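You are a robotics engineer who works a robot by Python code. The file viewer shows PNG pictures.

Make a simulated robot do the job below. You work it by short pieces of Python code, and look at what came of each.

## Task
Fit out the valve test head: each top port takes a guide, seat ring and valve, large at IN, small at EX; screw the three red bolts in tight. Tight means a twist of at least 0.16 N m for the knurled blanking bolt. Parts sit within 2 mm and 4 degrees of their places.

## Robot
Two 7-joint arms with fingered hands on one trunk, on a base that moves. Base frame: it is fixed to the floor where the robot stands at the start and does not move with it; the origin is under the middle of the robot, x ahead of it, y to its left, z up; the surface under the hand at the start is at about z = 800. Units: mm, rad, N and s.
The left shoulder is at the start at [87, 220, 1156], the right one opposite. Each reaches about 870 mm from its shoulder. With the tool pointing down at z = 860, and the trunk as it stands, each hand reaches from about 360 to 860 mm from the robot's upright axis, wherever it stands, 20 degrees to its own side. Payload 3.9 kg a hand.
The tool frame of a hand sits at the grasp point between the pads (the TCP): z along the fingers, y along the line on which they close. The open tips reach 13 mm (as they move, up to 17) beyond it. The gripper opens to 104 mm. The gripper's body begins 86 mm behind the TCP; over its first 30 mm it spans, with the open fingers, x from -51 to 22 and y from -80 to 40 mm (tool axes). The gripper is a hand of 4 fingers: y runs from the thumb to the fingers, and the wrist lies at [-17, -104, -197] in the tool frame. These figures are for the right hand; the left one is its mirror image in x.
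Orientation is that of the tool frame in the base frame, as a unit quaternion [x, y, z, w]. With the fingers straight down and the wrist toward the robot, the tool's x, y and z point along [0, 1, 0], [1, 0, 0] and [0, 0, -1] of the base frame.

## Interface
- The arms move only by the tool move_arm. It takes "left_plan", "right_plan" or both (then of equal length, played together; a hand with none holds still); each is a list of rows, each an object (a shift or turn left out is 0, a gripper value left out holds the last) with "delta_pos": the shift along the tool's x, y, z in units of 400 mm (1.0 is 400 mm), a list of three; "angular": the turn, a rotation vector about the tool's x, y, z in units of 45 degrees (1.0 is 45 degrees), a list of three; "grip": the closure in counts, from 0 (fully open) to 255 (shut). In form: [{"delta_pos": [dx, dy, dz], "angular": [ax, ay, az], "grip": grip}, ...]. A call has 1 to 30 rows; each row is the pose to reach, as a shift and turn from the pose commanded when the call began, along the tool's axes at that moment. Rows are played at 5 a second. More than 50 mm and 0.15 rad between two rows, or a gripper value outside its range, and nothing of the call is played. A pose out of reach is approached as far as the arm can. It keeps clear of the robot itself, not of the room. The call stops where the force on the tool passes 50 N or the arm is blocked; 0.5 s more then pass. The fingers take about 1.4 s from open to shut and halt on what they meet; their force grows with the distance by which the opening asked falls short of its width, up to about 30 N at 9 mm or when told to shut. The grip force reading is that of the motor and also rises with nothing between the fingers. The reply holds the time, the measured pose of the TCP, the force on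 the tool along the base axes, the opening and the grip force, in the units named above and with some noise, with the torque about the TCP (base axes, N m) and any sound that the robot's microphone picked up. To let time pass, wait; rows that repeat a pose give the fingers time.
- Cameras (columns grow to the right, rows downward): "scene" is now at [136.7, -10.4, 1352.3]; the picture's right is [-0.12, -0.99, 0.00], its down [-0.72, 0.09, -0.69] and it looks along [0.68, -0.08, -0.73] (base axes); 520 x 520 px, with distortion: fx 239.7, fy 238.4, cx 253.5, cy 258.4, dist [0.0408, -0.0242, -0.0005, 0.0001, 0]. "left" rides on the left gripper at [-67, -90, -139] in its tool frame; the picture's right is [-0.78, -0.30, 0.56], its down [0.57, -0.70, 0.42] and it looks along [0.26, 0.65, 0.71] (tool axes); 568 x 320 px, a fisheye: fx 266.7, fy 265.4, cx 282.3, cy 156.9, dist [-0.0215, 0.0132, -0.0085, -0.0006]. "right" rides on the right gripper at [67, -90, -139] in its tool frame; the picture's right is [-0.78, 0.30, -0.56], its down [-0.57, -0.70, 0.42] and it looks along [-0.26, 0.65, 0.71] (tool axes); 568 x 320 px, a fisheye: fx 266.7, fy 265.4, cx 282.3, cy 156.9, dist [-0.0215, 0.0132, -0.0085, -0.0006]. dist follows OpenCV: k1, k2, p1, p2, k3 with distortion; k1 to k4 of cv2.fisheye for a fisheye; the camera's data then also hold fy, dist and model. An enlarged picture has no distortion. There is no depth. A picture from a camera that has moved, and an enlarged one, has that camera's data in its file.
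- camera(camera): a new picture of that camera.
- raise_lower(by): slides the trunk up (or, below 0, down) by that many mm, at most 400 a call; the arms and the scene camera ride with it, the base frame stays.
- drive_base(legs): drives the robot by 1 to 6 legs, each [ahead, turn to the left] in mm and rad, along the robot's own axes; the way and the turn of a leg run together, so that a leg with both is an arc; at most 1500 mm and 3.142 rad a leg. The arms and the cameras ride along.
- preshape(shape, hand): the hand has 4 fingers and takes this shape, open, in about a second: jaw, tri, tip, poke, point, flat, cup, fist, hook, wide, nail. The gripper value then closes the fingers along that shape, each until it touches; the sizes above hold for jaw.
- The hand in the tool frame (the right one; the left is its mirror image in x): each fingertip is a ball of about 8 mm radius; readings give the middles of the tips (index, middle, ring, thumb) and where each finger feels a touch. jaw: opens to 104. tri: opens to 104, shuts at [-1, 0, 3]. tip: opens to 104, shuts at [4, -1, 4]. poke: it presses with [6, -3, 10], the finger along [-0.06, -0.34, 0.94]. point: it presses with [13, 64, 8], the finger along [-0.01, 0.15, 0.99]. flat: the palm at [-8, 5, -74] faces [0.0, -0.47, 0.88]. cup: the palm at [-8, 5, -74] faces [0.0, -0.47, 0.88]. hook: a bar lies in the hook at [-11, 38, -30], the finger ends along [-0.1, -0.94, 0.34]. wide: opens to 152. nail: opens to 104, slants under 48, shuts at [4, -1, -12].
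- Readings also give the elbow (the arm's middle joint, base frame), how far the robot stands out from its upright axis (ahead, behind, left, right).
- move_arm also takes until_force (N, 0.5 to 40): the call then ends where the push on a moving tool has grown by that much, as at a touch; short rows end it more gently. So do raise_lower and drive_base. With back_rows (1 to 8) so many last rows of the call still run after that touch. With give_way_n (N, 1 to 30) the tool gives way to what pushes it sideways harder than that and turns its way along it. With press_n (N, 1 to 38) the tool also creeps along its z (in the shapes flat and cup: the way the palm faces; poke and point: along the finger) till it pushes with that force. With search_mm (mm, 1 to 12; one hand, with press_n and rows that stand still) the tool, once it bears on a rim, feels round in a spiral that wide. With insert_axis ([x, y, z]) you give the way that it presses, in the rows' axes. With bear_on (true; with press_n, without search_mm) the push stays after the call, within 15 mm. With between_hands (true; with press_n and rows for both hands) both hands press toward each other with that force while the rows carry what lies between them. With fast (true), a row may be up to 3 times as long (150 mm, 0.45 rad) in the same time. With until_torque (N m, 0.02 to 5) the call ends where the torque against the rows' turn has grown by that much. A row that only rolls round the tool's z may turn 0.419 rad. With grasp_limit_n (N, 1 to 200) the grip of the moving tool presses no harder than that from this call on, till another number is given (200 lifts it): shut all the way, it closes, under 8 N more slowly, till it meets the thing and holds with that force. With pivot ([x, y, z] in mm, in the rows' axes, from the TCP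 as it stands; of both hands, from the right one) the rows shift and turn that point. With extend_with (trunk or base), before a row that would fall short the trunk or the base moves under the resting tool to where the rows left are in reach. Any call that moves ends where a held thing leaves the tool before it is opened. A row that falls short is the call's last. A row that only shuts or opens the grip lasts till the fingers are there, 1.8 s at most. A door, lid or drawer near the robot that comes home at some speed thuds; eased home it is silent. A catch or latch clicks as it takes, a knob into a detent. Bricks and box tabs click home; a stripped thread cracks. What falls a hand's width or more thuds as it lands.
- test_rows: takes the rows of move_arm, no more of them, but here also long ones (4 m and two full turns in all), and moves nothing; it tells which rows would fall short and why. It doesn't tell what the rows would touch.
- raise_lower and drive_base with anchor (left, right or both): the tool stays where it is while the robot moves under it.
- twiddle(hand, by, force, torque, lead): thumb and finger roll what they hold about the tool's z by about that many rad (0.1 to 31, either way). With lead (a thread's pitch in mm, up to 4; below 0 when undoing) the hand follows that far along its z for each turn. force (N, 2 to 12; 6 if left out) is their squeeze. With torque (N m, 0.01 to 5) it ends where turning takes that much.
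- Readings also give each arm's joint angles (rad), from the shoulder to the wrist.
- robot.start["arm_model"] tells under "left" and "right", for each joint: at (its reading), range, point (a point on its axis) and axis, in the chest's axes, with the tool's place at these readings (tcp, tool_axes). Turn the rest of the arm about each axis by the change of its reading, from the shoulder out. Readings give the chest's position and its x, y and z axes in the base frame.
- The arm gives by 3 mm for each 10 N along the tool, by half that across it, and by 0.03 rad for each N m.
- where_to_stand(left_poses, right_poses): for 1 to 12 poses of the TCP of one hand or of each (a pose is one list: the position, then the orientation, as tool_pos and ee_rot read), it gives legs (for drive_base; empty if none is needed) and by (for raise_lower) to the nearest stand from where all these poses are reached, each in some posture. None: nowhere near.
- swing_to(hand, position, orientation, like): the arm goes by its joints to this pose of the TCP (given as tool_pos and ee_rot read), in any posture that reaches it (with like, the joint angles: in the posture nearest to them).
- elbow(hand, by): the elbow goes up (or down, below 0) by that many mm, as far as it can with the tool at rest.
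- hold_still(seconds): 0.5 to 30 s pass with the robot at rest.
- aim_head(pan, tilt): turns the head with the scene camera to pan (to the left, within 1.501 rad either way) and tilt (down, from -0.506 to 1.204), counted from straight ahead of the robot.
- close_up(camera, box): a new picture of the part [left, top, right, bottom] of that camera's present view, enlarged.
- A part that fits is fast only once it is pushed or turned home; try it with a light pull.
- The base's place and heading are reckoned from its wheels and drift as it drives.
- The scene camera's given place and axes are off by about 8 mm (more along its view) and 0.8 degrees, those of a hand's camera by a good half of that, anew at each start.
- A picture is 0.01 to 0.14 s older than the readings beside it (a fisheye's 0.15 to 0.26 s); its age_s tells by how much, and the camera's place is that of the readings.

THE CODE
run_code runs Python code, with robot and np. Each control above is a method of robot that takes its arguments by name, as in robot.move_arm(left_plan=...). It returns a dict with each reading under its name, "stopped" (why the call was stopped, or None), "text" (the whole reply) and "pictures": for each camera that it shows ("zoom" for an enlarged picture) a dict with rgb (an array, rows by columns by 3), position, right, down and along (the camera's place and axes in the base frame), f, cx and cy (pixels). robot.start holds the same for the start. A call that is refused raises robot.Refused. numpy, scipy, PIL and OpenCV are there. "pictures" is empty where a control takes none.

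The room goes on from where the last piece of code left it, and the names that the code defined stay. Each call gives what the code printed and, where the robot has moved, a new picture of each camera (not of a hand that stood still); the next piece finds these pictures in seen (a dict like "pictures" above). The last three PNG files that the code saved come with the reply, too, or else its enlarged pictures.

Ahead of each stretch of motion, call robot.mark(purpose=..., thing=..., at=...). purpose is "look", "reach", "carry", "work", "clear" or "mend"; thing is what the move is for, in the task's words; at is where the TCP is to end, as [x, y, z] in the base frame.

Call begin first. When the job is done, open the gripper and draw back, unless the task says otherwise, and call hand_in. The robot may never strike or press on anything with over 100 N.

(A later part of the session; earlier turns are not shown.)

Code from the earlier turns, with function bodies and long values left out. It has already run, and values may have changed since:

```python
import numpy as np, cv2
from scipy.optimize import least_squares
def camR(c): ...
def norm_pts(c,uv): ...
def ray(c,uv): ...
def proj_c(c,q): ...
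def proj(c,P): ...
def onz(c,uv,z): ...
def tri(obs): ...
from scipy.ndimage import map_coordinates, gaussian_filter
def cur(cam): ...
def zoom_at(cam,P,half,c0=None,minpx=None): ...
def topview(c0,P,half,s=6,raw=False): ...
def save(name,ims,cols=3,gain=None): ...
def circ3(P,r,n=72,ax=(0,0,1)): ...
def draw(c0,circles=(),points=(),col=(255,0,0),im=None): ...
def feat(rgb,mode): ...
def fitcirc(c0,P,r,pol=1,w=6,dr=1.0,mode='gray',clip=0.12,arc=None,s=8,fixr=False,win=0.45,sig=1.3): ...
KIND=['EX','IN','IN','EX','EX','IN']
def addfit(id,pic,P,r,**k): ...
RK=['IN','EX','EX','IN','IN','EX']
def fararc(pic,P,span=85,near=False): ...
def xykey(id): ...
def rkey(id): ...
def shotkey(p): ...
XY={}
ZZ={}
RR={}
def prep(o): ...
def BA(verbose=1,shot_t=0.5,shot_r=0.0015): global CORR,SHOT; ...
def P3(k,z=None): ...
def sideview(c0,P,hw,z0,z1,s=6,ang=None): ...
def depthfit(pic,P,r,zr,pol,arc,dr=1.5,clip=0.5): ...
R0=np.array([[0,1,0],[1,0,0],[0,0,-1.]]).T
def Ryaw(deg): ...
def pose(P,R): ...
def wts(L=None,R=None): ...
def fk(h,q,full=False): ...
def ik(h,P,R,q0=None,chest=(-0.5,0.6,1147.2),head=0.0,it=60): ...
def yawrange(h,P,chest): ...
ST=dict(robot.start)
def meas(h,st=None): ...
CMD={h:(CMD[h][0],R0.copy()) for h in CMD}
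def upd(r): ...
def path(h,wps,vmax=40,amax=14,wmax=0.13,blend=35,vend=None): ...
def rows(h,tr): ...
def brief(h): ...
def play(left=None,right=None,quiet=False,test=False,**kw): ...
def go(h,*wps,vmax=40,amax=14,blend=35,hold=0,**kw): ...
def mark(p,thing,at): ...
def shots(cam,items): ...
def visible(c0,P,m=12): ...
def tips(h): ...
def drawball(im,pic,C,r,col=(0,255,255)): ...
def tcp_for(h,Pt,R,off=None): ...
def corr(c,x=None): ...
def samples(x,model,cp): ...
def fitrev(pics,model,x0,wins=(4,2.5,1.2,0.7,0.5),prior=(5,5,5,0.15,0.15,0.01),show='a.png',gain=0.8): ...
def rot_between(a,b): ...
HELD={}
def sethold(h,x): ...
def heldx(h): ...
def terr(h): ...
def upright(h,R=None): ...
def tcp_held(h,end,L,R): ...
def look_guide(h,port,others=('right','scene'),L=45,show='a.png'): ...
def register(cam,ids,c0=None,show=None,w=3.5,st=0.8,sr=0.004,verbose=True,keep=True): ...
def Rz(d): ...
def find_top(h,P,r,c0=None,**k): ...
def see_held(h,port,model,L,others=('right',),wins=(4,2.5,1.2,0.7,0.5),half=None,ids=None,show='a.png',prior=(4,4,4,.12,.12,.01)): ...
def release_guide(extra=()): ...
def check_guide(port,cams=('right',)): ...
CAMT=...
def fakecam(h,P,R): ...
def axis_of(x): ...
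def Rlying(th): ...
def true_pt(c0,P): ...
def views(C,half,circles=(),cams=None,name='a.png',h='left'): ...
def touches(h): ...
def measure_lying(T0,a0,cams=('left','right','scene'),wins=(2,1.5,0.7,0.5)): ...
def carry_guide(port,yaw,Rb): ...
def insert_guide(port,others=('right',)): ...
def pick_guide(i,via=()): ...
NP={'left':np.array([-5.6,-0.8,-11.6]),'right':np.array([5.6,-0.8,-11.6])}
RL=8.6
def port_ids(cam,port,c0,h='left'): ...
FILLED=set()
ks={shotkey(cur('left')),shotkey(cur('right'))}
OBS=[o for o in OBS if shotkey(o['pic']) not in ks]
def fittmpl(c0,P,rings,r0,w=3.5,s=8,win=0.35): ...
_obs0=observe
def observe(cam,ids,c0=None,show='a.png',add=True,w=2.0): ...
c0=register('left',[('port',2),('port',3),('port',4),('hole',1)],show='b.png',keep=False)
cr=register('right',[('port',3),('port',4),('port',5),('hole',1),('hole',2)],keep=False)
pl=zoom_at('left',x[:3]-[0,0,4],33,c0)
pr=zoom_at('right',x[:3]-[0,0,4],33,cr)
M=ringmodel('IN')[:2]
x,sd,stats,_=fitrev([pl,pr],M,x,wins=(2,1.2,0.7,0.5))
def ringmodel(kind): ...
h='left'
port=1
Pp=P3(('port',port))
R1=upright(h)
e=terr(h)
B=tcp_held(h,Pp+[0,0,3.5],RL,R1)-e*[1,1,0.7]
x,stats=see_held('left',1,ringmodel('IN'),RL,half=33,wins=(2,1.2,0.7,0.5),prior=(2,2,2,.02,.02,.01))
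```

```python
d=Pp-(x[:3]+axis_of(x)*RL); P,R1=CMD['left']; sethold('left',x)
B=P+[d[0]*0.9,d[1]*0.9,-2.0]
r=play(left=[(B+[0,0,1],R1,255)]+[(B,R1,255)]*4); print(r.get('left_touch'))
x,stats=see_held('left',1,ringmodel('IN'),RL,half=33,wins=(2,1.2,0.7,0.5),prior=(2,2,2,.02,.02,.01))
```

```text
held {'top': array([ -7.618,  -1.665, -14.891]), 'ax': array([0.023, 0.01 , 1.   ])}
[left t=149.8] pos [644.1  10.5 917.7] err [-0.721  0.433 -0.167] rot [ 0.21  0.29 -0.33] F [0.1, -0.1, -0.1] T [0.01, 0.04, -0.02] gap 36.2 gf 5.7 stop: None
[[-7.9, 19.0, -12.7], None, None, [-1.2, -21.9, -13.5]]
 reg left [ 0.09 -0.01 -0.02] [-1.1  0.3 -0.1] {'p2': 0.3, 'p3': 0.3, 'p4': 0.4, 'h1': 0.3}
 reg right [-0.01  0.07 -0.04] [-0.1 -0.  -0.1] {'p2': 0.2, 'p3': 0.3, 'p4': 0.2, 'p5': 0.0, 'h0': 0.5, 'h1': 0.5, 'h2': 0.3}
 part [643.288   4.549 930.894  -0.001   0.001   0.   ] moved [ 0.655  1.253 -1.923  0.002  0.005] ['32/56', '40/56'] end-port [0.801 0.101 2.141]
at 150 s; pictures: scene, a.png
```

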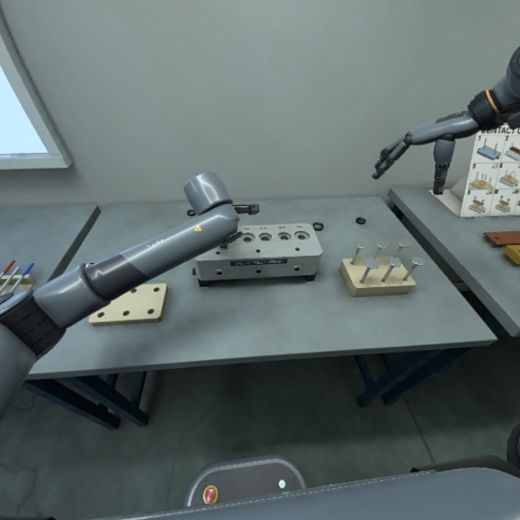

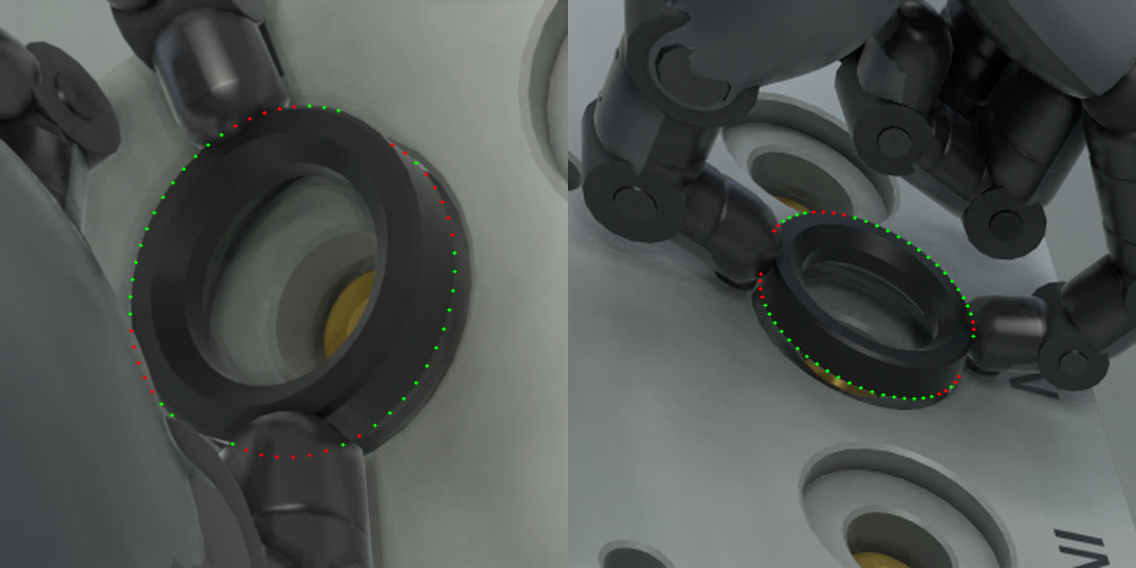

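```python
P,R1=CMD['left']; B=P+[-0.5,0,-1.3]
mark('clear','large seat ring',B+[0,0,30])
tr=[(B,R1,255),(B,R1,255),(B,R1,142),(B,R1,140),(B+[0,0,4],R1,140),(B+[0,0,12],R1,140),(B+[0,0,20],R1,140),(B+[0,0,24],R1,140)]
r=play(left=tr+[tr[-1]]*3); print(r['text'][-120:])
def check_ring(port,cams,h='left',z0=3.2):
    Pp=P3(('port',port)); pics=[]
    for cam in cams:
        c0=cur(cam); register(cam,port_ids(cam,port,c0,h),c0,keep=False); pics.append(zoom_at(cam,Pp,30,c0))
    ro=20.9 if KIND[port]=='IN' else 17.75
    M=[dict(t='circ',s=0.3,r=ro,arc='far',pol=1,thr=0.25,span=88,n=30),dict(t='circ',s=0,r=ro-3.3,arc='all',pol=0,thr=0.1,n=30,cap=0.3)]
    x,sd,stats,_=fitrev(pics,M,np.r_[Pp+[0,0,z0],0,0,0],wins=(3,2,1.2,0.7,0.5),prior=(1,1,4,.1,.1,.01))
    print('ring top - port',x[:3]-Pp,'tilt deg',np.degrees(x[3:5]),stats); return x
x=check_ring(1,('left','right'))
```

```text
[left t=152.7] pos [642.8  11.5 937.9] err [-1.521  1.433 -2.667] rot [ 0.21  0.29 -0.33] F [0.0, 0.5, 0.8] T [0.0, -0.04, -0.01] gap 46.1 gf 0.1 stop: None
1, 1148.0]
chest axes: [[1.0, 0.0, -0.0002], [0.0, 1.0, 0.0001], [0.0002, -0.0001, 1.0]]
head pan, tilt: [-0.119, 0.815]
 reg left [-0.03  0.08  0.11] [-0.   0.7  0. ] {'p2': 0.4, 'p3': 0.3, 'p4': 0.1, 'h1': 0.5}
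 reg right [-0.02  0.06 -0.04] [-0.   0.1 -0.2] {'p2': 0.2, 'p3': 0.3, 'p4': 0.2, 'p5': 0.1, 'h0': 0.4, 'h1': 0.4, 'h2': 0.4}
ring top - port [ 0.543 -0.602  2.32 ] tilt deg [-1.998  2.386] ['33/60', '45/60']
at 153 s; pictures: scene, left, a.png
```

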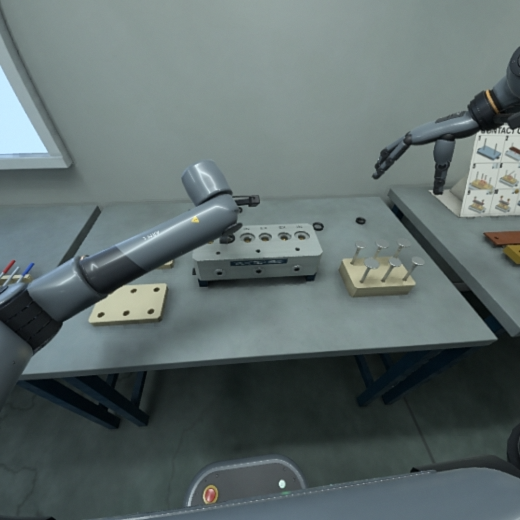

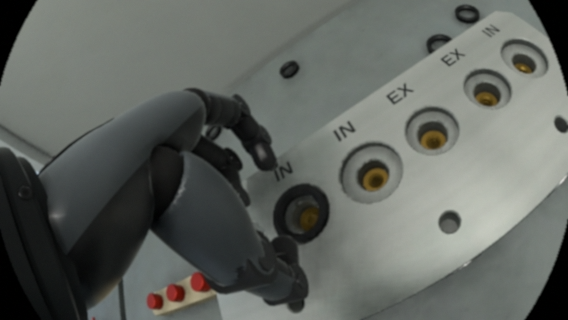

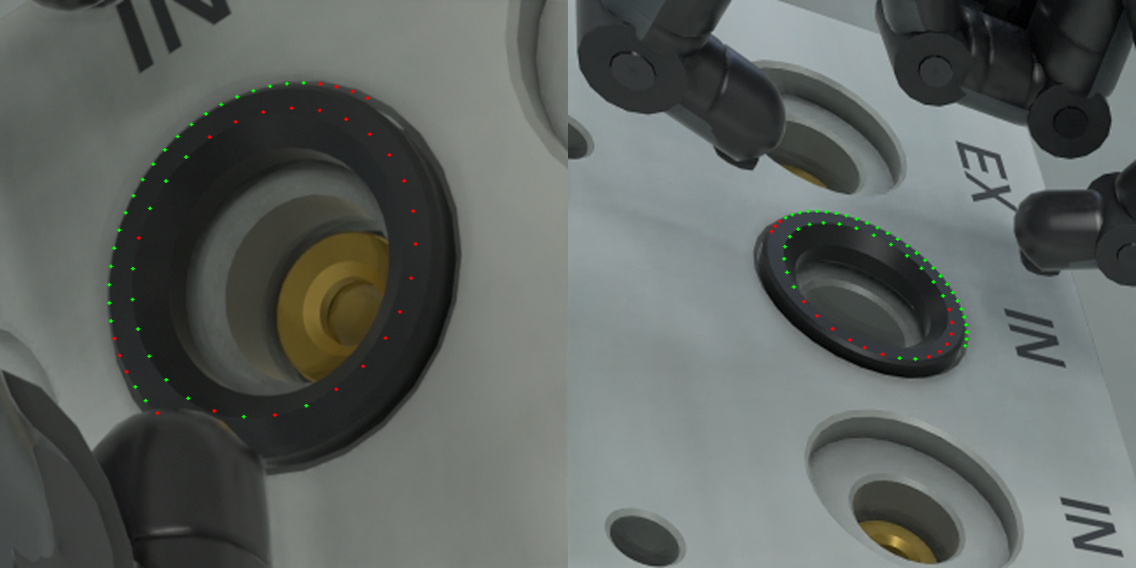

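```python
Pp=P3(('port',1)); pics=[zoom_at(c,Pp,28) for c in ('left','right','scene')]
register('scene',[('port',3),('port',4),('hole',1),('hole',2)],keep=False)
for ri in (17.2,17.5,17.8,18.1,18.4):
    M=[dict(t='circ',s=0.4,r=20.9,arc='far',pol=1,thr=0.25,span=88,n=30),dict(t='circ',s=0,r=ri,arc='all',pol=0,thr=0.06,n=36,cap=0.3)]
    x,sd,stats,_=fitrev(pics,M,np.r_[Pp+[0,0,3],0,0,0],wins=(1.2,0.7,0.5),prior=(.1,.1,4,.1,.1,.01),show=None); print(ri,x[:3]-Pp,np.degrees(x[3:5]),stats)
save('a.png',[draw(p,[(Pp+[0,0,3],20.5),(Pp+[0,0,3],17.8)]) for p in pics],gain=0.5)
```

```text
reg scene [0.01 0.01 0.  ] [-0.   0.1 -0.1] {'p3': 0.3, 'p4': 0.3, 'h1': 0.4, 'h2': 0.4}
17.2 [0.074 0.036 2.905] [-1.109 -0.497] ['45/66', '53/66', '33/66']
17.5 [0.058 0.034 3.022] [-1.571 -0.927] ['33/66', '41/66', '27/66']
17.8 [0.018 0.03  3.273] [-1.919 -1.414] ['29/66', '33/66', '19/66']
18.1 [ 0.017 -0.011  3.336] [-1.902 -1.39 ] ['26/66', '30/66', '18/66']
18.4 [-0.012 -0.021  2.339] [0.249 0.98 ] ['29/66', '31/66', '18/66']
at 153 s; pictures: a.png
```

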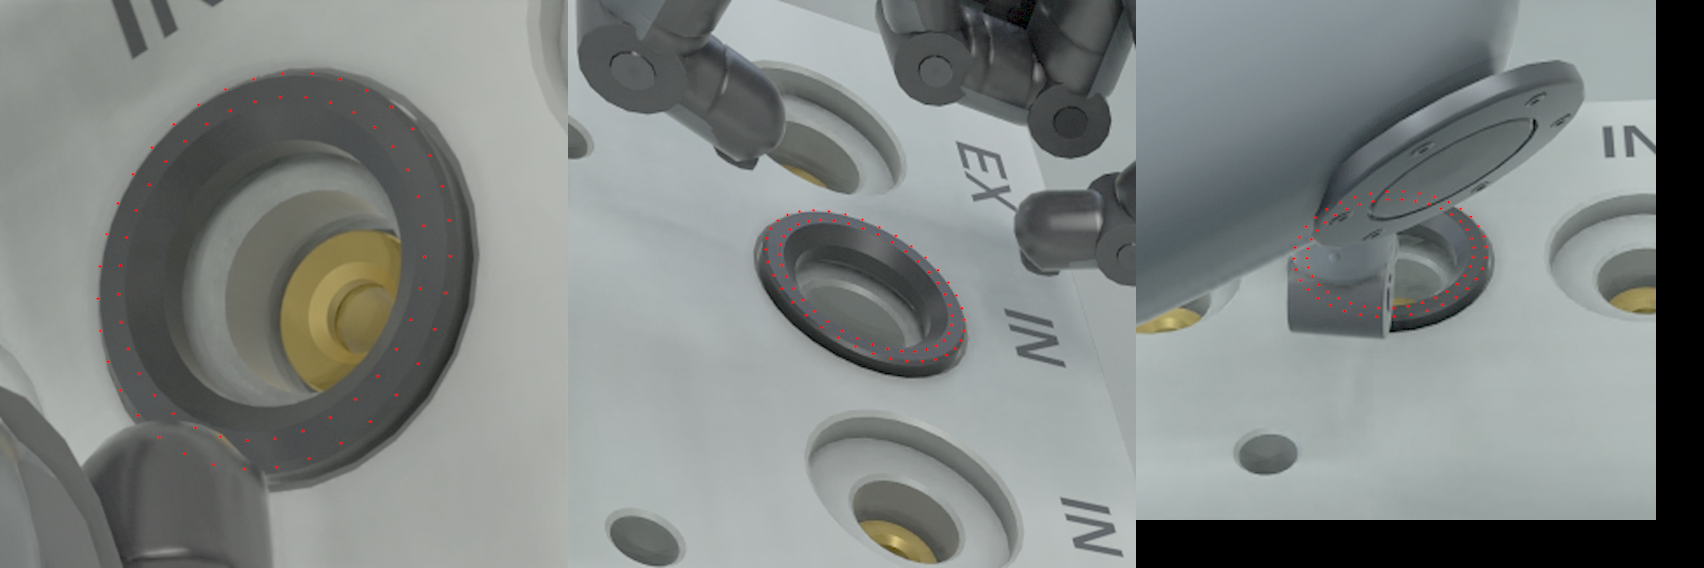

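```python
FILLED.add(1)
def armpts(h,q=None,chest=None):
    q=ST[h+'_joint angles'] if q is None else q; chest=np.array(ST['chest position']) if chest is None else np.array(chest)
    P,R,pts,ax=fk(h,q,True); return P+chest,R,pts+chest,ax
P,R,pts,ax=armpts('left'); print(P,pts,ax)
cs=cur('scene'); cr=cur('right')
ims=[]
for cam,c in (('scene',cs),('right',cr)):
    z=zoom_at(cam,pts[5]+[30,-20,-40],150,c)
    im=draw(z,[(pts[5]+ax[5]*s,45,ax[5]) for s in (-60,0,60)],[pts[5],pts[6],pts[4],P+R@CAMT['left'][0]])
    drawball(im,z,P+R@CAMT['left'][0],25); ims.append(im)
save('a.png',ims,gain=0.7)
top=[topview(zoom_at('scene',[620,-76,920],210,cs),[620,-76,ZZ['port']],(100,200),2.5)]
save('b.png',top)
```

```text
[642.039  11.484 938.566] [[  69.5    153.5   1148.1  ]
 [  87.14   220.062 1157.594]
 [ 159.091  253.872 1122.912]
 [ 341.223  307.074 1046.44 ]
 [ 408.477  216.826 1057.191]
 [ 540.941   33.315 1136.303]
 [ 573.313   32.179 1091.878]] [[ 0.    -0.955 -0.296]
 [ 0.515 -0.253  0.819]
 [-0.829 -0.39   0.4  ]
 [-0.286 -0.32  -0.903]
 [-0.376  0.905 -0.202]
 [-0.737 -0.424 -0.526]
 [-0.589  0.021  0.808]]
at 153 s; pictures: a.png, b.png
```

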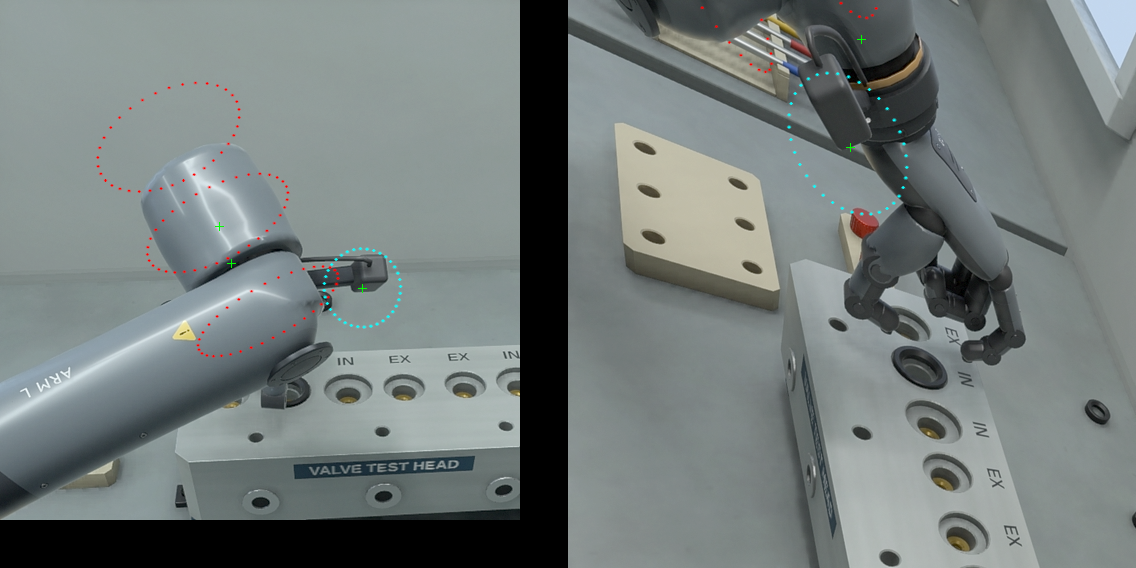

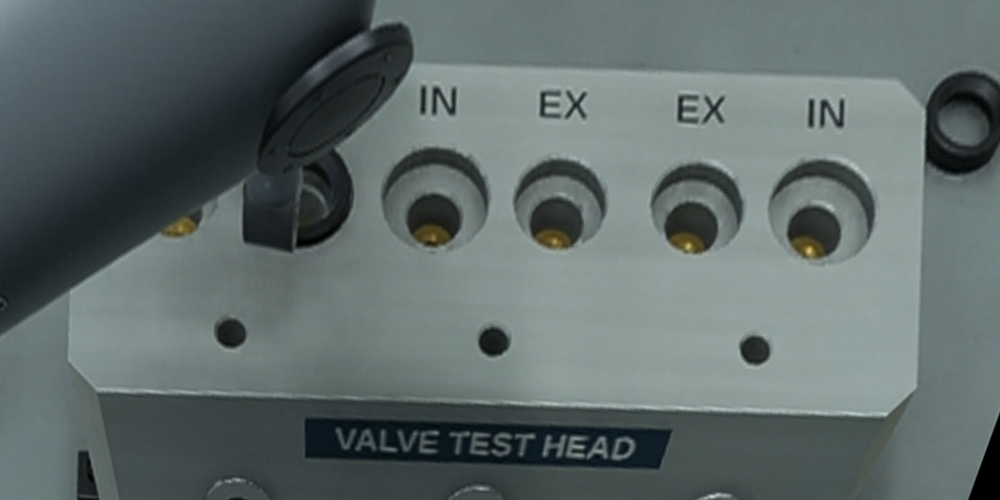

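```python
def spheres(h,q,chest):
    P,R,pts,ax=armpts(h,q,chest); a5=ax[5]*(1 if h=='left' else -1); sg=1 if h=='right' else -1; S=[]
    W=pts[5]+65*a5
    for t in np.linspace(0,1,5): S.append((pts[3]+(pts[4]-pts[3])*t,55,'elbow'))
    for t in np.linspace(0,1,9): S.append((pts[4]+(W-pts[4])*t,46,'forearm'))
    for s in (0,30,60): S.append((pts[5]+a5*s,46,'wrist'))
    for p in circ3(pts[5]+a5*108,30,12,a5): S.append((p,6,'disc'))
    for s in (30,60,90): S.append((pts[5]-ax[6]*s*np.sign(ax[6]@(pts[5]-P)),45,'j7'))
    t,A=CAMT[h]; S.append((P+R@(t-A[:,2]*14),24,'cam'))
    for v in ((22,-80,-86),(-51,-80,-86),(22,40,-86),(-51,40,-86),(0,-72,-15),(0,-75,-50),(10,70,-40),(-35,45,-35)): S.append((P+R@(np.array(v)*[sg,1,1]),8,'hand'))
    return S
def boxd(p,c,half,yaw=-1.65):
    v=np.abs(Rz(-yaw)@(p-c))-half; return np.linalg.norm(np.maximum(v,0))+min(v.max(),0)
OBST={'head':(np.array([625.5,-75.3,860]),np.array([66,172,63.]),-1.65),'valves':(np.array([548,-416,860]),np.array([55,80,62.]),-1.65)}
def clearance(h,q,chest,skip=()):
    best=(1e9,)
    for p,r,nm in spheres(h,q,chest):
        for k,(c,hf,yw) in OBST.items():
            if (k,nm) in skip or nm in skip: continue
            d=boxd(p,c,hf,yw)-r
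            if d<best[0]: best=(round(float(d)),nm,k)
    return best
for dx,dz in ((200,0),(200,-60)):
    ch=np.array([dx,0,1147.5+dz]); print('stand',dx,dz)
    for h,j in (('left',1),('left',2),('right',2),('right',3),('right',4),('right',5)):
        out=[]
        for y in ((-60,-40,-20,0,20) if h=='left' else (-40,-20,0,20,40,60,75)):
            R=Ryaw(y); P=P3(('ring',j),807)-R@NP[h]
            q,e=ik(h,P,R,q0=ST[h+'_joint angles'],chest=ch)
            if e<1: out.append((y,clearance(h,q,ch)[:2],round(float(q[3]),2)))
        print(' ',h,j,out)
```

```text
stand 200 0
  left 1 [(-60, (139, 'forearm'), 0.38), (-40, (119, 'forearm'), 0.99), (-20, (82, 'disc'), 1.15), (0, (53, 'forearm'), 1.18), (20, (33, 'forearm'), 1.12)]
  left 2 [(-40, (59, 'forearm'), 0.55), (-20, (31, 'forearm'), 0.76), (0, (20, 'forearm'), 0.72), (20, (22, 'forearm'), 0.39)]
  right 2 [(-40, (25, 'forearm'), 0.63), (-20, (19, 'forearm'), 0.91), (0, (21, 'forearm'), 1.01), (20, (33, 'forearm'), 1.01), (40, (53, 'elbow'), 0.86)]
  right 3 [(-40, (-25, 'disc'), 1.88), (-20, (-25, 'disc'), 1.93), (0, (-20, 'disc'), 1.93), (20, (-3, 'disc'), 1.9), (40, (-2, 'cam'), 1.81), (60, (25, 'cam'), 1.66), (75, (50, 'cam'), 1.51)]
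  right 4 [(-40, (-24, 'disc'), 1.79), (-20, (-7, 'disc'), 1.82), (0, (13, 'cam'), 1.8), (20, (34, 'cam'), 1.74), (40, (62, 'forearm'), 1.59), (60, (70, 'elbow'), 1.39), (75, (68, 'elbow'), 1.21)]
  right 5 [(-40, (22, 'forearm'), 1.48), (-20, (28, 'forearm'), 1.47), (0, (47, 'forearm'), 1.39), (20, (69, 'forearm'), 1.19), (40, (76, 'elbow'), 0.85)]
stand 200 -60
  left 1 [(-60, (138, 'forearm'), 0.77), (-40, (115, 'forearm'), 1.11), (-20, (81, 'forearm'), 1.25), (0, (52, 'forearm'), 1.29), (20, (31, 'forearm'), 1.24)]
  left 2 [(-40, (34, 'forearm'), 0.8), (-20, (14, 'forearm'), 0.92), (0, (4, 'forearm'), 0.89), (20, (5, 'forearm'), 0.7)]
  right 2 [(-40, (13, 'forearm'), 0.84), (-20, (8, 'forearm'), 1.05), (0, (9, 'elbow'), 1.15), (20, (15, 'elbow'), 1.14), (40, (27, 'elbow'), 1.01), (60, (45, 'elbow'), 0.62)]
  right 3 [(-40, (-25, 'disc'), 1.98), (-20, (-25, 'disc'), 2.03), (0, (-20, 'disc'), 2.03), (20, (-3, 'disc'), 1.99), (40, (-2, 'cam'), 1.9), (60, (25, 'cam'), 1.74), (75, (40, 'elbow'), 1.59)]
  right 4 [(-40, (-23, 'disc'), 1.89), (-20, (-9, 'disc'), 1.92), (0, (11, 'forearm'), 1.9), (20, (31, 'forearm'), 1.82), (40, (50, 'forearm'), 1.68), (60, (46, 'elbow'), 1.47), (75, (43, 'elbow'), 1.31)]
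  right 5 [(-40, (17, 'forearm'), 1.58), (-20, (22, 'forearm'), 1.57), (0, (39, 'forearm'), 1.48), (20, (56, 'forearm'), 1.29), (40, (52, 'elbow'), 0.99)]
at 153 s; pictures: none, as the robot has not moved
```

```python
mark('reach','small seat ring',P3(('ring',1))-[0,0,10])
go('left',(np.array([650,40,965.]),None,143),(np.array([690,135,965.]),Ryaw(-20),143),vmax=35)
pre={h:(meas(h)[0].copy(),CMD[h]) for h in CMD}; b0=np.array(ST['robot x, y, heading'])
r=upd(robot.drive_base(legs=[[220,0]])); print(r['text'])
b1=np.array(ST['robot x, y, heading']); Rb=Rz(np.degrees(b1[2]-b0[2]))
for h in CMD:
    P,R=CMD[h]; CMD[h]=(np.r_[b1[:2],0]+Rb@(P-np.r_[b0[:2],0]),Rb@R); brief(h)
```

```text
[left t=154.5] pos [689.3 136.6 963. ] err [-0.7  1.6 -2. ] rot [-0.04  0.25 -0.04] F [0.2, 0.2, 0.7] T [-0.02, 0.01, -0.01] gap 46.1 gf 0.0 stop: None
clock: 156.8
left_tool_pos: [912.2, 135.6, 963.6]
left_ee_rot: [0.819, 0.574, -0.002, -0.001]
left_ft_force: [-0.6, -0.1, -0.4]
left_wrist_torque: [-0.01, -0.01, -0.05]
left_finger_gap: 46.1
left_finger_force: 0.1
left_shape: nail
left_fingertips: [[-9.4, 30.2, -12.9], [11.7, -4.1, -46.6], [29.7, -6.8, -53.8], [-0.4, -32.7, -13.1]]
left_joint angles: [0.979, 0.826, -0.764, 1.639, 0.953, -1.239, 0.522]
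left_elbow: [536.8, 376.4, 1069.9]
right_tool_pos: [795.6, -385.8, 1109.8]
right_ee_rot: [0.384, 0.923, 0.0, 0.0]
right_ft_force: [0.0, 0.6, 0.1]
right_wrist_torque: [0.02, 0.01, -0.01]
right_finger_gap: 103.9
right_finger_force: 0.1
right_shape: jaw
right_fingertips: [[11.3, 59.5, 3.6], [-10.7, 60.1, 3.2], [-35.1, 60.2, 0.3], [-0.1, -59.9, 1.4]]
right_joint angles: [0.902, 1.599, -0.497, 1.644, 2.0, -1.326, -0.429]
right_elbow: [398.4, -495.9, 1201.6]
trunk travel left (down, up): [-600.0, 340.0]
robot x, y, heading: [220.8, -1.3, 0.004]
stands out: [752.0, 235.0, 458.0, 556.0]
chest position: [223.5, -1.9, 1147.7]
chest axes: [[1.0, 0.0005, 0.0004], [-0.0005, 1.0, 0.0001], [-0.0004, -0.0001, 1.0]]
head pan, tilt: [-0.119, 0.815]
[left t=156.8] pos [912.2 135.6 963.6] err [ 5.206  0.441 -1.4  ] rot [-0.04  0.25 -0.12] F [-0.6, -0.1, -0.4] T [-0.01, -0.01, -0.05] gap 46.1 gf 0.1 stop: None
[right t=156.8] pos [ 795.6 -385.8 1109.8] err [ 2.046 -0.617 -0.2  ] rot [ 0.    0.   -0.35] F [0.0, 0.6, 0.1] T [0.02, 0.01, -0.01] gap 103.9 gf 0.1 stop: None
at 157 s; pictures: scene, right, left
```

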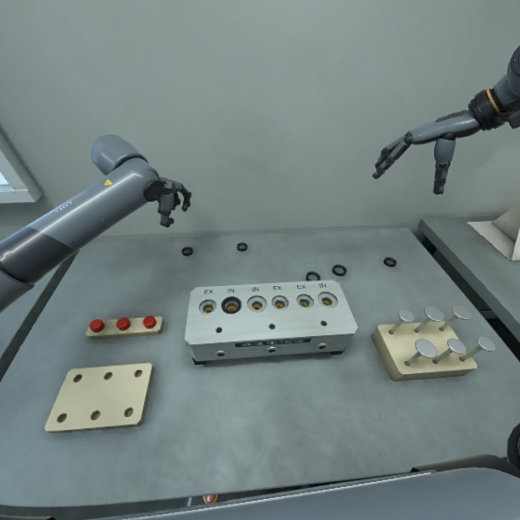

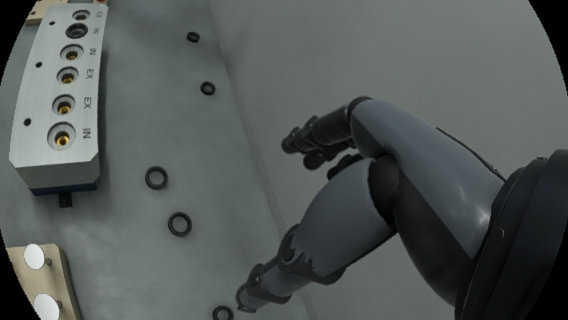

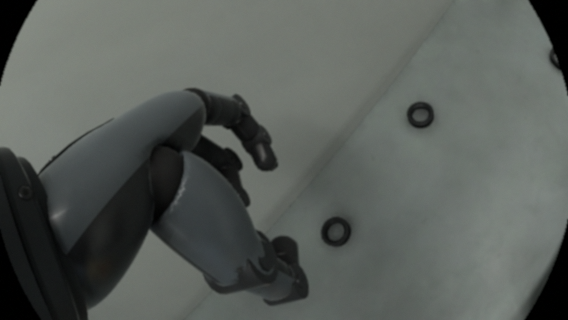

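```python
Rb=Rz(np.degrees(-0.0005))
for h in CMD:
    P,R=pre[h][1]; CMD[h]=(np.array([223.5,-1.9,0])+Rb@(P-np.array([-0.7,0.6,0])),Rb@R)
upd(robot.hold_still(seconds=0.5))
for h in CMD: brief(h)
fs=observe('scene',[('port',j) for j in (0,2,3,4,5)]+[('hole',j) for j in range(3)]+[('ring',j) for j in (1,2,4,5)]+[('bolt',j) for j in range(3)],add=False,w=8,show=None)
fr=observe('right',[('port',j) for j in (2,3,4,5)]+[('hole',j) for j in (1,2)]+[('ring',j) for j in (1,2,3,4)]+[('valve',0)],add=False,w=8,show=None)
fl=observe('left',[('ring',j) for j in (1,2)],add=False,w=8,show=None)
save('a.png',[f['vis'] for f in fs+fr+fl],7,gain=0.8)
```

```text
[left t=157.3] pos [912.4 135.8 963.3] err [-1.867  3.645 -1.7  ] rot [-0.04  0.25  0.08] F [0.9, -0.2, -0.1] T [-0.01, 0.03, -0.03] gap 46.1 gf 0.1 stop: None
[right t=157.3] pos [ 796.1 -385.5 1109.6] err [-2.907  2.288 -0.4  ] rot [ 0.    0.   -0.15] F [0.2, 0.2, -0.3] T [0.02, -0.01, -0.04] gap 103.9 gf 0.0 stop: None
scene ('port', 0) d [ 2.99 -1.29] dr 0.05 n 72
scene ('port', 2) d [ 3.01 -1.23] dr 0.04 n 72
scene ('port', 3) d [ 2.99 -1.25] dr 0.05 n 72
scene ('port', 4) d [ 3.03 -1.23] dr 0.03 n 71
scene ('port', 5) d [ 3.08 -1.23] dr 0.03 n 70
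scene ('hole', 0) d [ 3.12 -1.23] dr -0.02 n 62
scene ('hole', 1) d [ 3.11 -1.3 ] dr -0.01 n 63
scene ('hole', 2) d [ 3.19 -1.21] dr -0.02 n 57
scene ('ring', 1) d [ 2.98 -1.02] dr 0.14 n 72
scene ('ring', 2) d [ 3.2  -0.96] dr 0.11 n 70
scene ('ring', 4) d [ 3.1  -1.02] dr -0.02 n 72
scene ('ring', 5) d [ 3.18 -1.28] dr 0.11 n 72
scene ('bolt', 0) d [ 2.98 -1.03] dr -0.04 n 55
scene ('bolt', 1) d [ 2.49 -1.51] dr 0.33 n 48
scene ('bolt', 2) d [ 2.64 -1.41] dr 0.32 n 51
right ('port', 2) d [2.26 0.94] dr 0.12 n 72
right ('port', 3) d [2.26 0.78] dr 0.1 n 72
right ('port', 4) d [2.37 0.54] dr 0.1 n 72
right ('port', 5) d [2.43 0.4 ] dr 0.09 n 72
right ('hole', 1) d [1.96 1.01] dr -0.06 n 64
right ('hole', 2) d [2.09 0.55] dr -0.04 n 63
right ('ring', 1) d [2.77 2.09] dr 0.03 n 72
right ('ring', 2) d [2.96 1.12] dr 0.28 n 72
right ('ring', 3) d [2.98 0.37] dr 0.1 n 72
right ('ring', 4) d [3.16 0.16] dr 0.08 n 72
right ('valve', 0) d [ 2.53 -0.12] dr 0.01 n 72
left ('ring', 1) d [ 3.18 -0.65] dr 0.39 n 72
left ('ring', 2) d [ 3.35 -1.35] dr 0.43 n 72
at 157 s; pictures: scene, a.png
```

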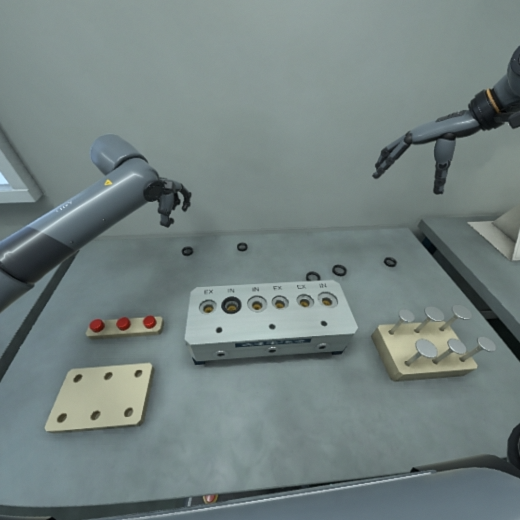

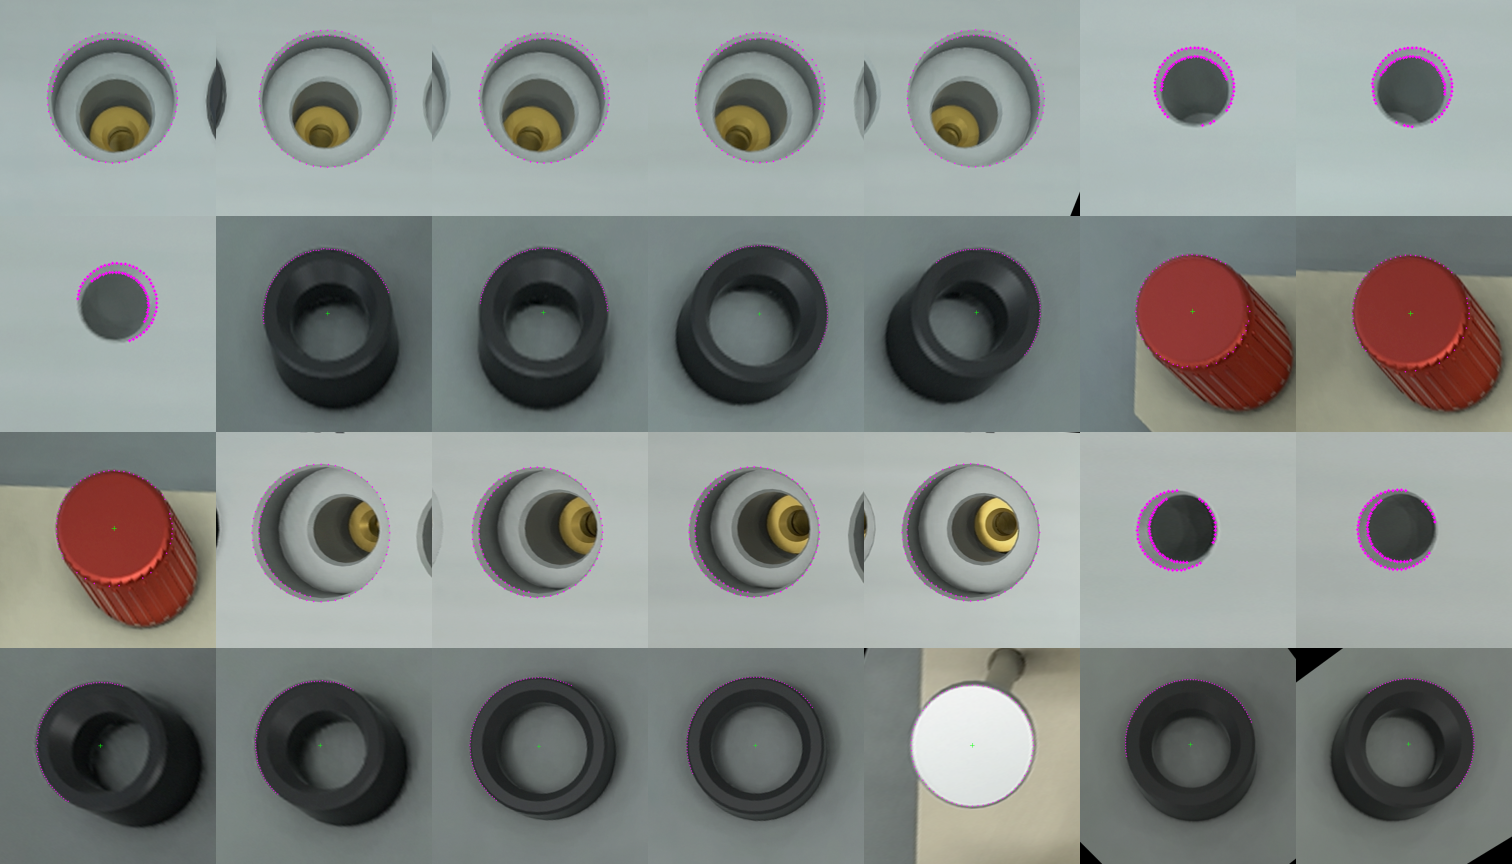

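```python
OBS0=OBS; OBS=[]; SHOT={}
for k in XY: XY[k]=XY[k]+np.array([3.05,-1.2])
def myclear(h): return clearance(h,ST[h+'_joint angles'],ST['chest position'])
def pick_ring(h,j,yaw,via=(),vmax=38):
    Rg=P3(('ring',j)); R=Ryaw(yaw); g=139 if RK[j]=='IN' else 146; nm=('large' if RK[j]=='IN' else 'small')+' seat ring'
    tgt=Rg-R@NP[h]; mark('reach',nm,tgt-[0,0,2])
    e=terr(h)*[0.5,0.5,0]
    tr=path(h,list(via)+[(tgt+[0,0,70]-e,R,g),(tgt+[0,0,19]-e,R,g)],vmax=vmax,amax=12,blend=40)
    t=play(**{h:tr},test=True); assert 'every row is in reach' in t, t
    play(**{h:tr+[tr[-1]]*4}); print('clear',myclear(h)); assert not ST['stopped']
    f=observe(h,[('ring',j)],w=7,add=False,show=None)[0]; assert f['n']>45
    tp=tips(h)[[0,3]]; d=f['P']-tp.mean(0); print('aim',d,ST[h+'_finger_gap']); assert np.hypot(*d[:2])<8
    P=CMD[h][0]+[d[0],d[1],0]; D=-d[2]+2.5
    tr=[(P-[0,0,z],R,g) for z in (3,8,13,D-4.5,D-2.5,D-0.5,D+1.5,D+3)]
    r=play(**{h:tr},until_force=3); print(r.get(h+'_touch'),tips(h)[[0,3]].mean(0)-f['P'])
    P=CMD[h][0]; R=CMD[h][1]
    r=play(**{h:[(P,R,255)]*3},grasp_limit_n=6,press_n=3); t=r.get(h+'_touch'); print(t,tips(h)[[0,3]].mean(0)-f['P'])
    ro=RR['ring',RK[j]]; assert t and t[0] and t[3] and 2*ro-8<ST[h+'_finger_gap']<2*ro+1
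    m=(np.array(t[0])+np.array(t[3]))/2
    HELD[h]=dict(top=np.array([m[0],m[1],-13.8]),ax=np.array([0,0,1.]))
    return f
f=pick_ring('left',1,-20)
views(P3(('ring',1)),45,[(f['P'],17.7)],cams=('left',))
```

```text
[left t=159.8] pos [946.4 146.6 815.1] err [-2.407  4.121 -1.596] rot [-0.04  0.25  0.05] F [0.4, -0.7, 0.2] T [0.01, -0.01, 0.04] gap 45.0 gf 0.0 stop: None
clear (92, 'disc', 'head')
left ('ring', 1) d [-0.14  0.19] dr -0.12 n 64
aim [  1.372  -2.579 -18.269] 45.0
[left t=162.0] pos [948.7 142.7 795.9] err [0. 0. 0.] rot [0. 0. 0.] F [0.2, 0.0, 2.7] T [-0.07, -0.02, 0.01] gap 43.7 gf 0.1 stop: stopped in row 8 (left hand): the force on the tool changed by as much as was asked; the commanded pose now lies on the row's line, as far along as the tool got
[[-13.8, 23.9, -3.8], None, None, None] [ 0.919 -1.266 -0.913]
[left t=164.2] pos [948.6 142.8 795.3] err [0. 0. 0.] rot [ 0.16 -0.03 -0.  ] F [0.5, 0.6, 3.6] T [-0.09, -0.01, 0.03] gap 31.1 gf 6.2 stop: None
[[-9.1, 16.9, -9.3], None, None, [-1.1, -18.4, -13.6]] [ 1.06  -0.227 -1.73 ]
at 164 s; pictures: scene, left, a.png
```

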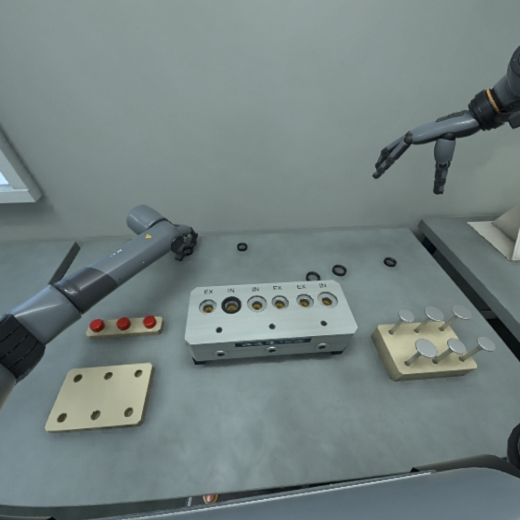

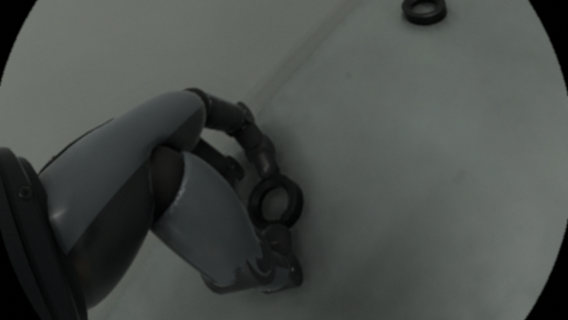

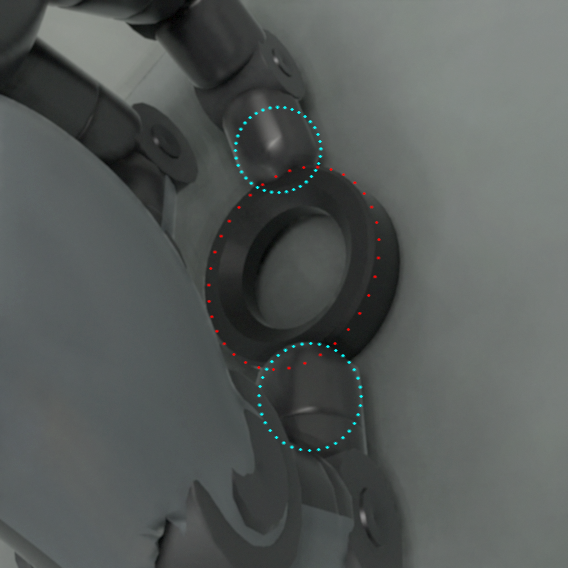

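```python
P,R=CMD['left']
mark('carry','small seat ring',tcp_held('left',P3(('port',0)),RL,R0))
r=play(left=[(P+[0,0,z],R,255) for z in (3,9,16,20,20,20)]); print(r.get('left_touch'),ST['left_fingertips'])
views(heldx('left')[:3],40,cams=('left',))
```

```text
[left t=165.5] pos [946.7 142.6 814. ] err [-1.9 -0.2 -1.3] rot [ 0.19  0.13 -0.  ] F [0.3, 0.4, -1.2] T [0.0, -0.03, 0.01] gap 30.7 gf 5.2 stop: None
[[-7.9, 17.3, -11.7], None, None, [-0.5, -18.4, -13.0]] [[-8.8, 21.9, -12.0], [10.9, -3.1, -57.0], [30.4, -4.0, -63.4], [0.4, -24.2, -12.5]]
at 166 s; pictures: scene, left, a.png
```

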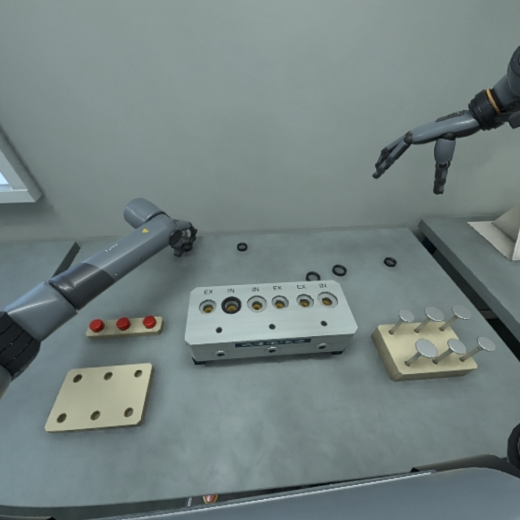

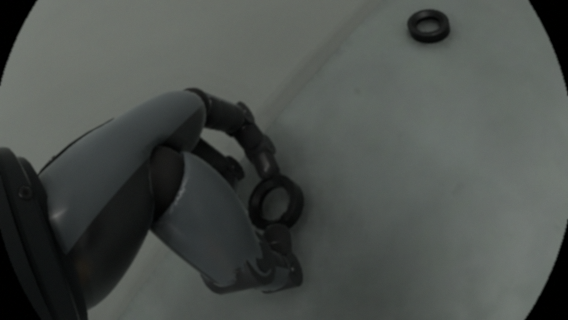

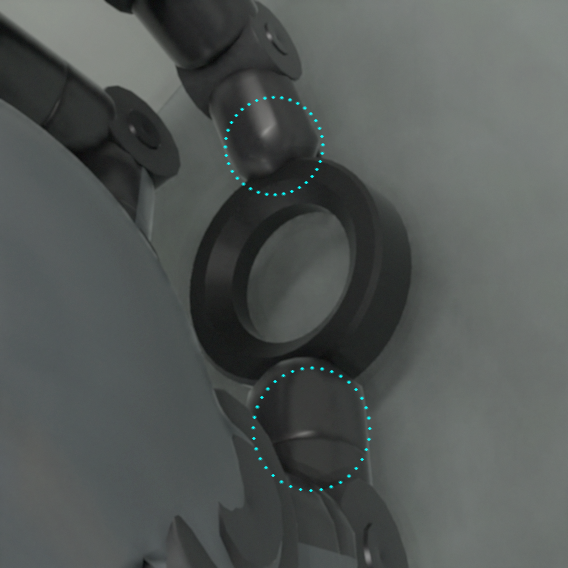

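```python
def ring_ids(h,port):
    ids={}
    for cam in ('left','right','scene'):
        c0=cur(cam)
        if cam=='scene':
            sg=1 if h=='left' else -1
            cand=[('port',j) for j in range(6) if j not in FILLED and (j-port)*sg>1]+[('hole',j) for j in range(3) if (XY['port',port][1]-XY['hole',j][1])*sg>60]
            ids[cam]=cand
        else: ids[cam]=port_ids(cam,port,c0,h)
    return ids
def see_ring(h,port,others,first=True):
    x,stats=see_held(h,port,ringmodel(KIND[port]),RL,others,half=33,ids=ring_ids(h,port),wins=(3,2,1.2,0.7,0.5) if first else (2,1.2,0.7,0.5),prior=(3,3,2,.05,.05,.01) if first else (2,2,2,.015,.015,.01))
    sethold(h,x); return x
def carry_ring(h,port,yaw,others,via=None):
    Pp=P3(('port',port)); Pn,_=CMD[h]; R=Ryaw(yaw)
    hov=tcp_held(h,Pp+[0,0,10],RL,R)
    mark('carry',('large' if KIND[port]=='IN' else 'small')+' seat ring',hov-[0,0,10])
    d=hov-Pn; d[2]=0; u=d/np.linalg.norm(d)
    wps=via or [(np.r_[Pn[:2],958],),(hov-u*35+[0,0,24],R)]
    tr=path(h,list(wps)+[(hov,R)],vmax=36,amax=10,blend=40)
    t=play(**{h:tr},test=True); assert 'every row is in reach' in t, t
    r=play(**{h:tr+[tr[-1]]*4}); print(r.get(h+'_touch')); assert not r['stopped']
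    return see_ring(h,port,others)
x=carry_ring('left',0,-20,('right','scene'))
```

```text
[left t=169.9] pos [648.4  57.6 922.6] err [-1.104 -0.238 -2.353] rot [-0.03 -0.16  0.05] F [-0.4, 0.2, -0.6] T [0.01, -0.01, -0.01] gap 30.5 gf 5.5 stop: None
[[-9.4, 17.1, -11.6], None, None, [-2.6, -18.0, -13.2]]
 reg left [ 0.09 -0.09  0.03] [-0.5  0.2 -0.1] {'p2': 0.4, 'p3': 0.4, 'h0': 0.2, 'h1': 0.6}
 reg right [-0.02  0.06  0.04] [ 0.2  0.4 -0.6] {'p2': 0.5, 'p3': 0.4, 'p4': 0.4, 'p5': 0.4, 'h1': 0.6, 'h2': 0.7}
 reg scene [0.01 0.02 0.01] [-0.1  0.1 -0.1] {'p2': 0.5, 'p3': 0.1, 'p4': 0.4, 'p5': 0.3, 'h1': 0.4, 'h2': 0.5}
 part [646.605  53.37  937.228   0.001   0.01    0.   ] moved [0.654 0.305 0.828 0.001 0.01 ] ['35/56', '45/56', '13/56'] end-port [-0.445  0.154  8.476]
held {'top': array([ -4.589,  -0.24 , -14.628]), 'ax': array([ 0.01 , -0.003,  1.   ])}
at 170 s; pictures: scene, left, a.png
```

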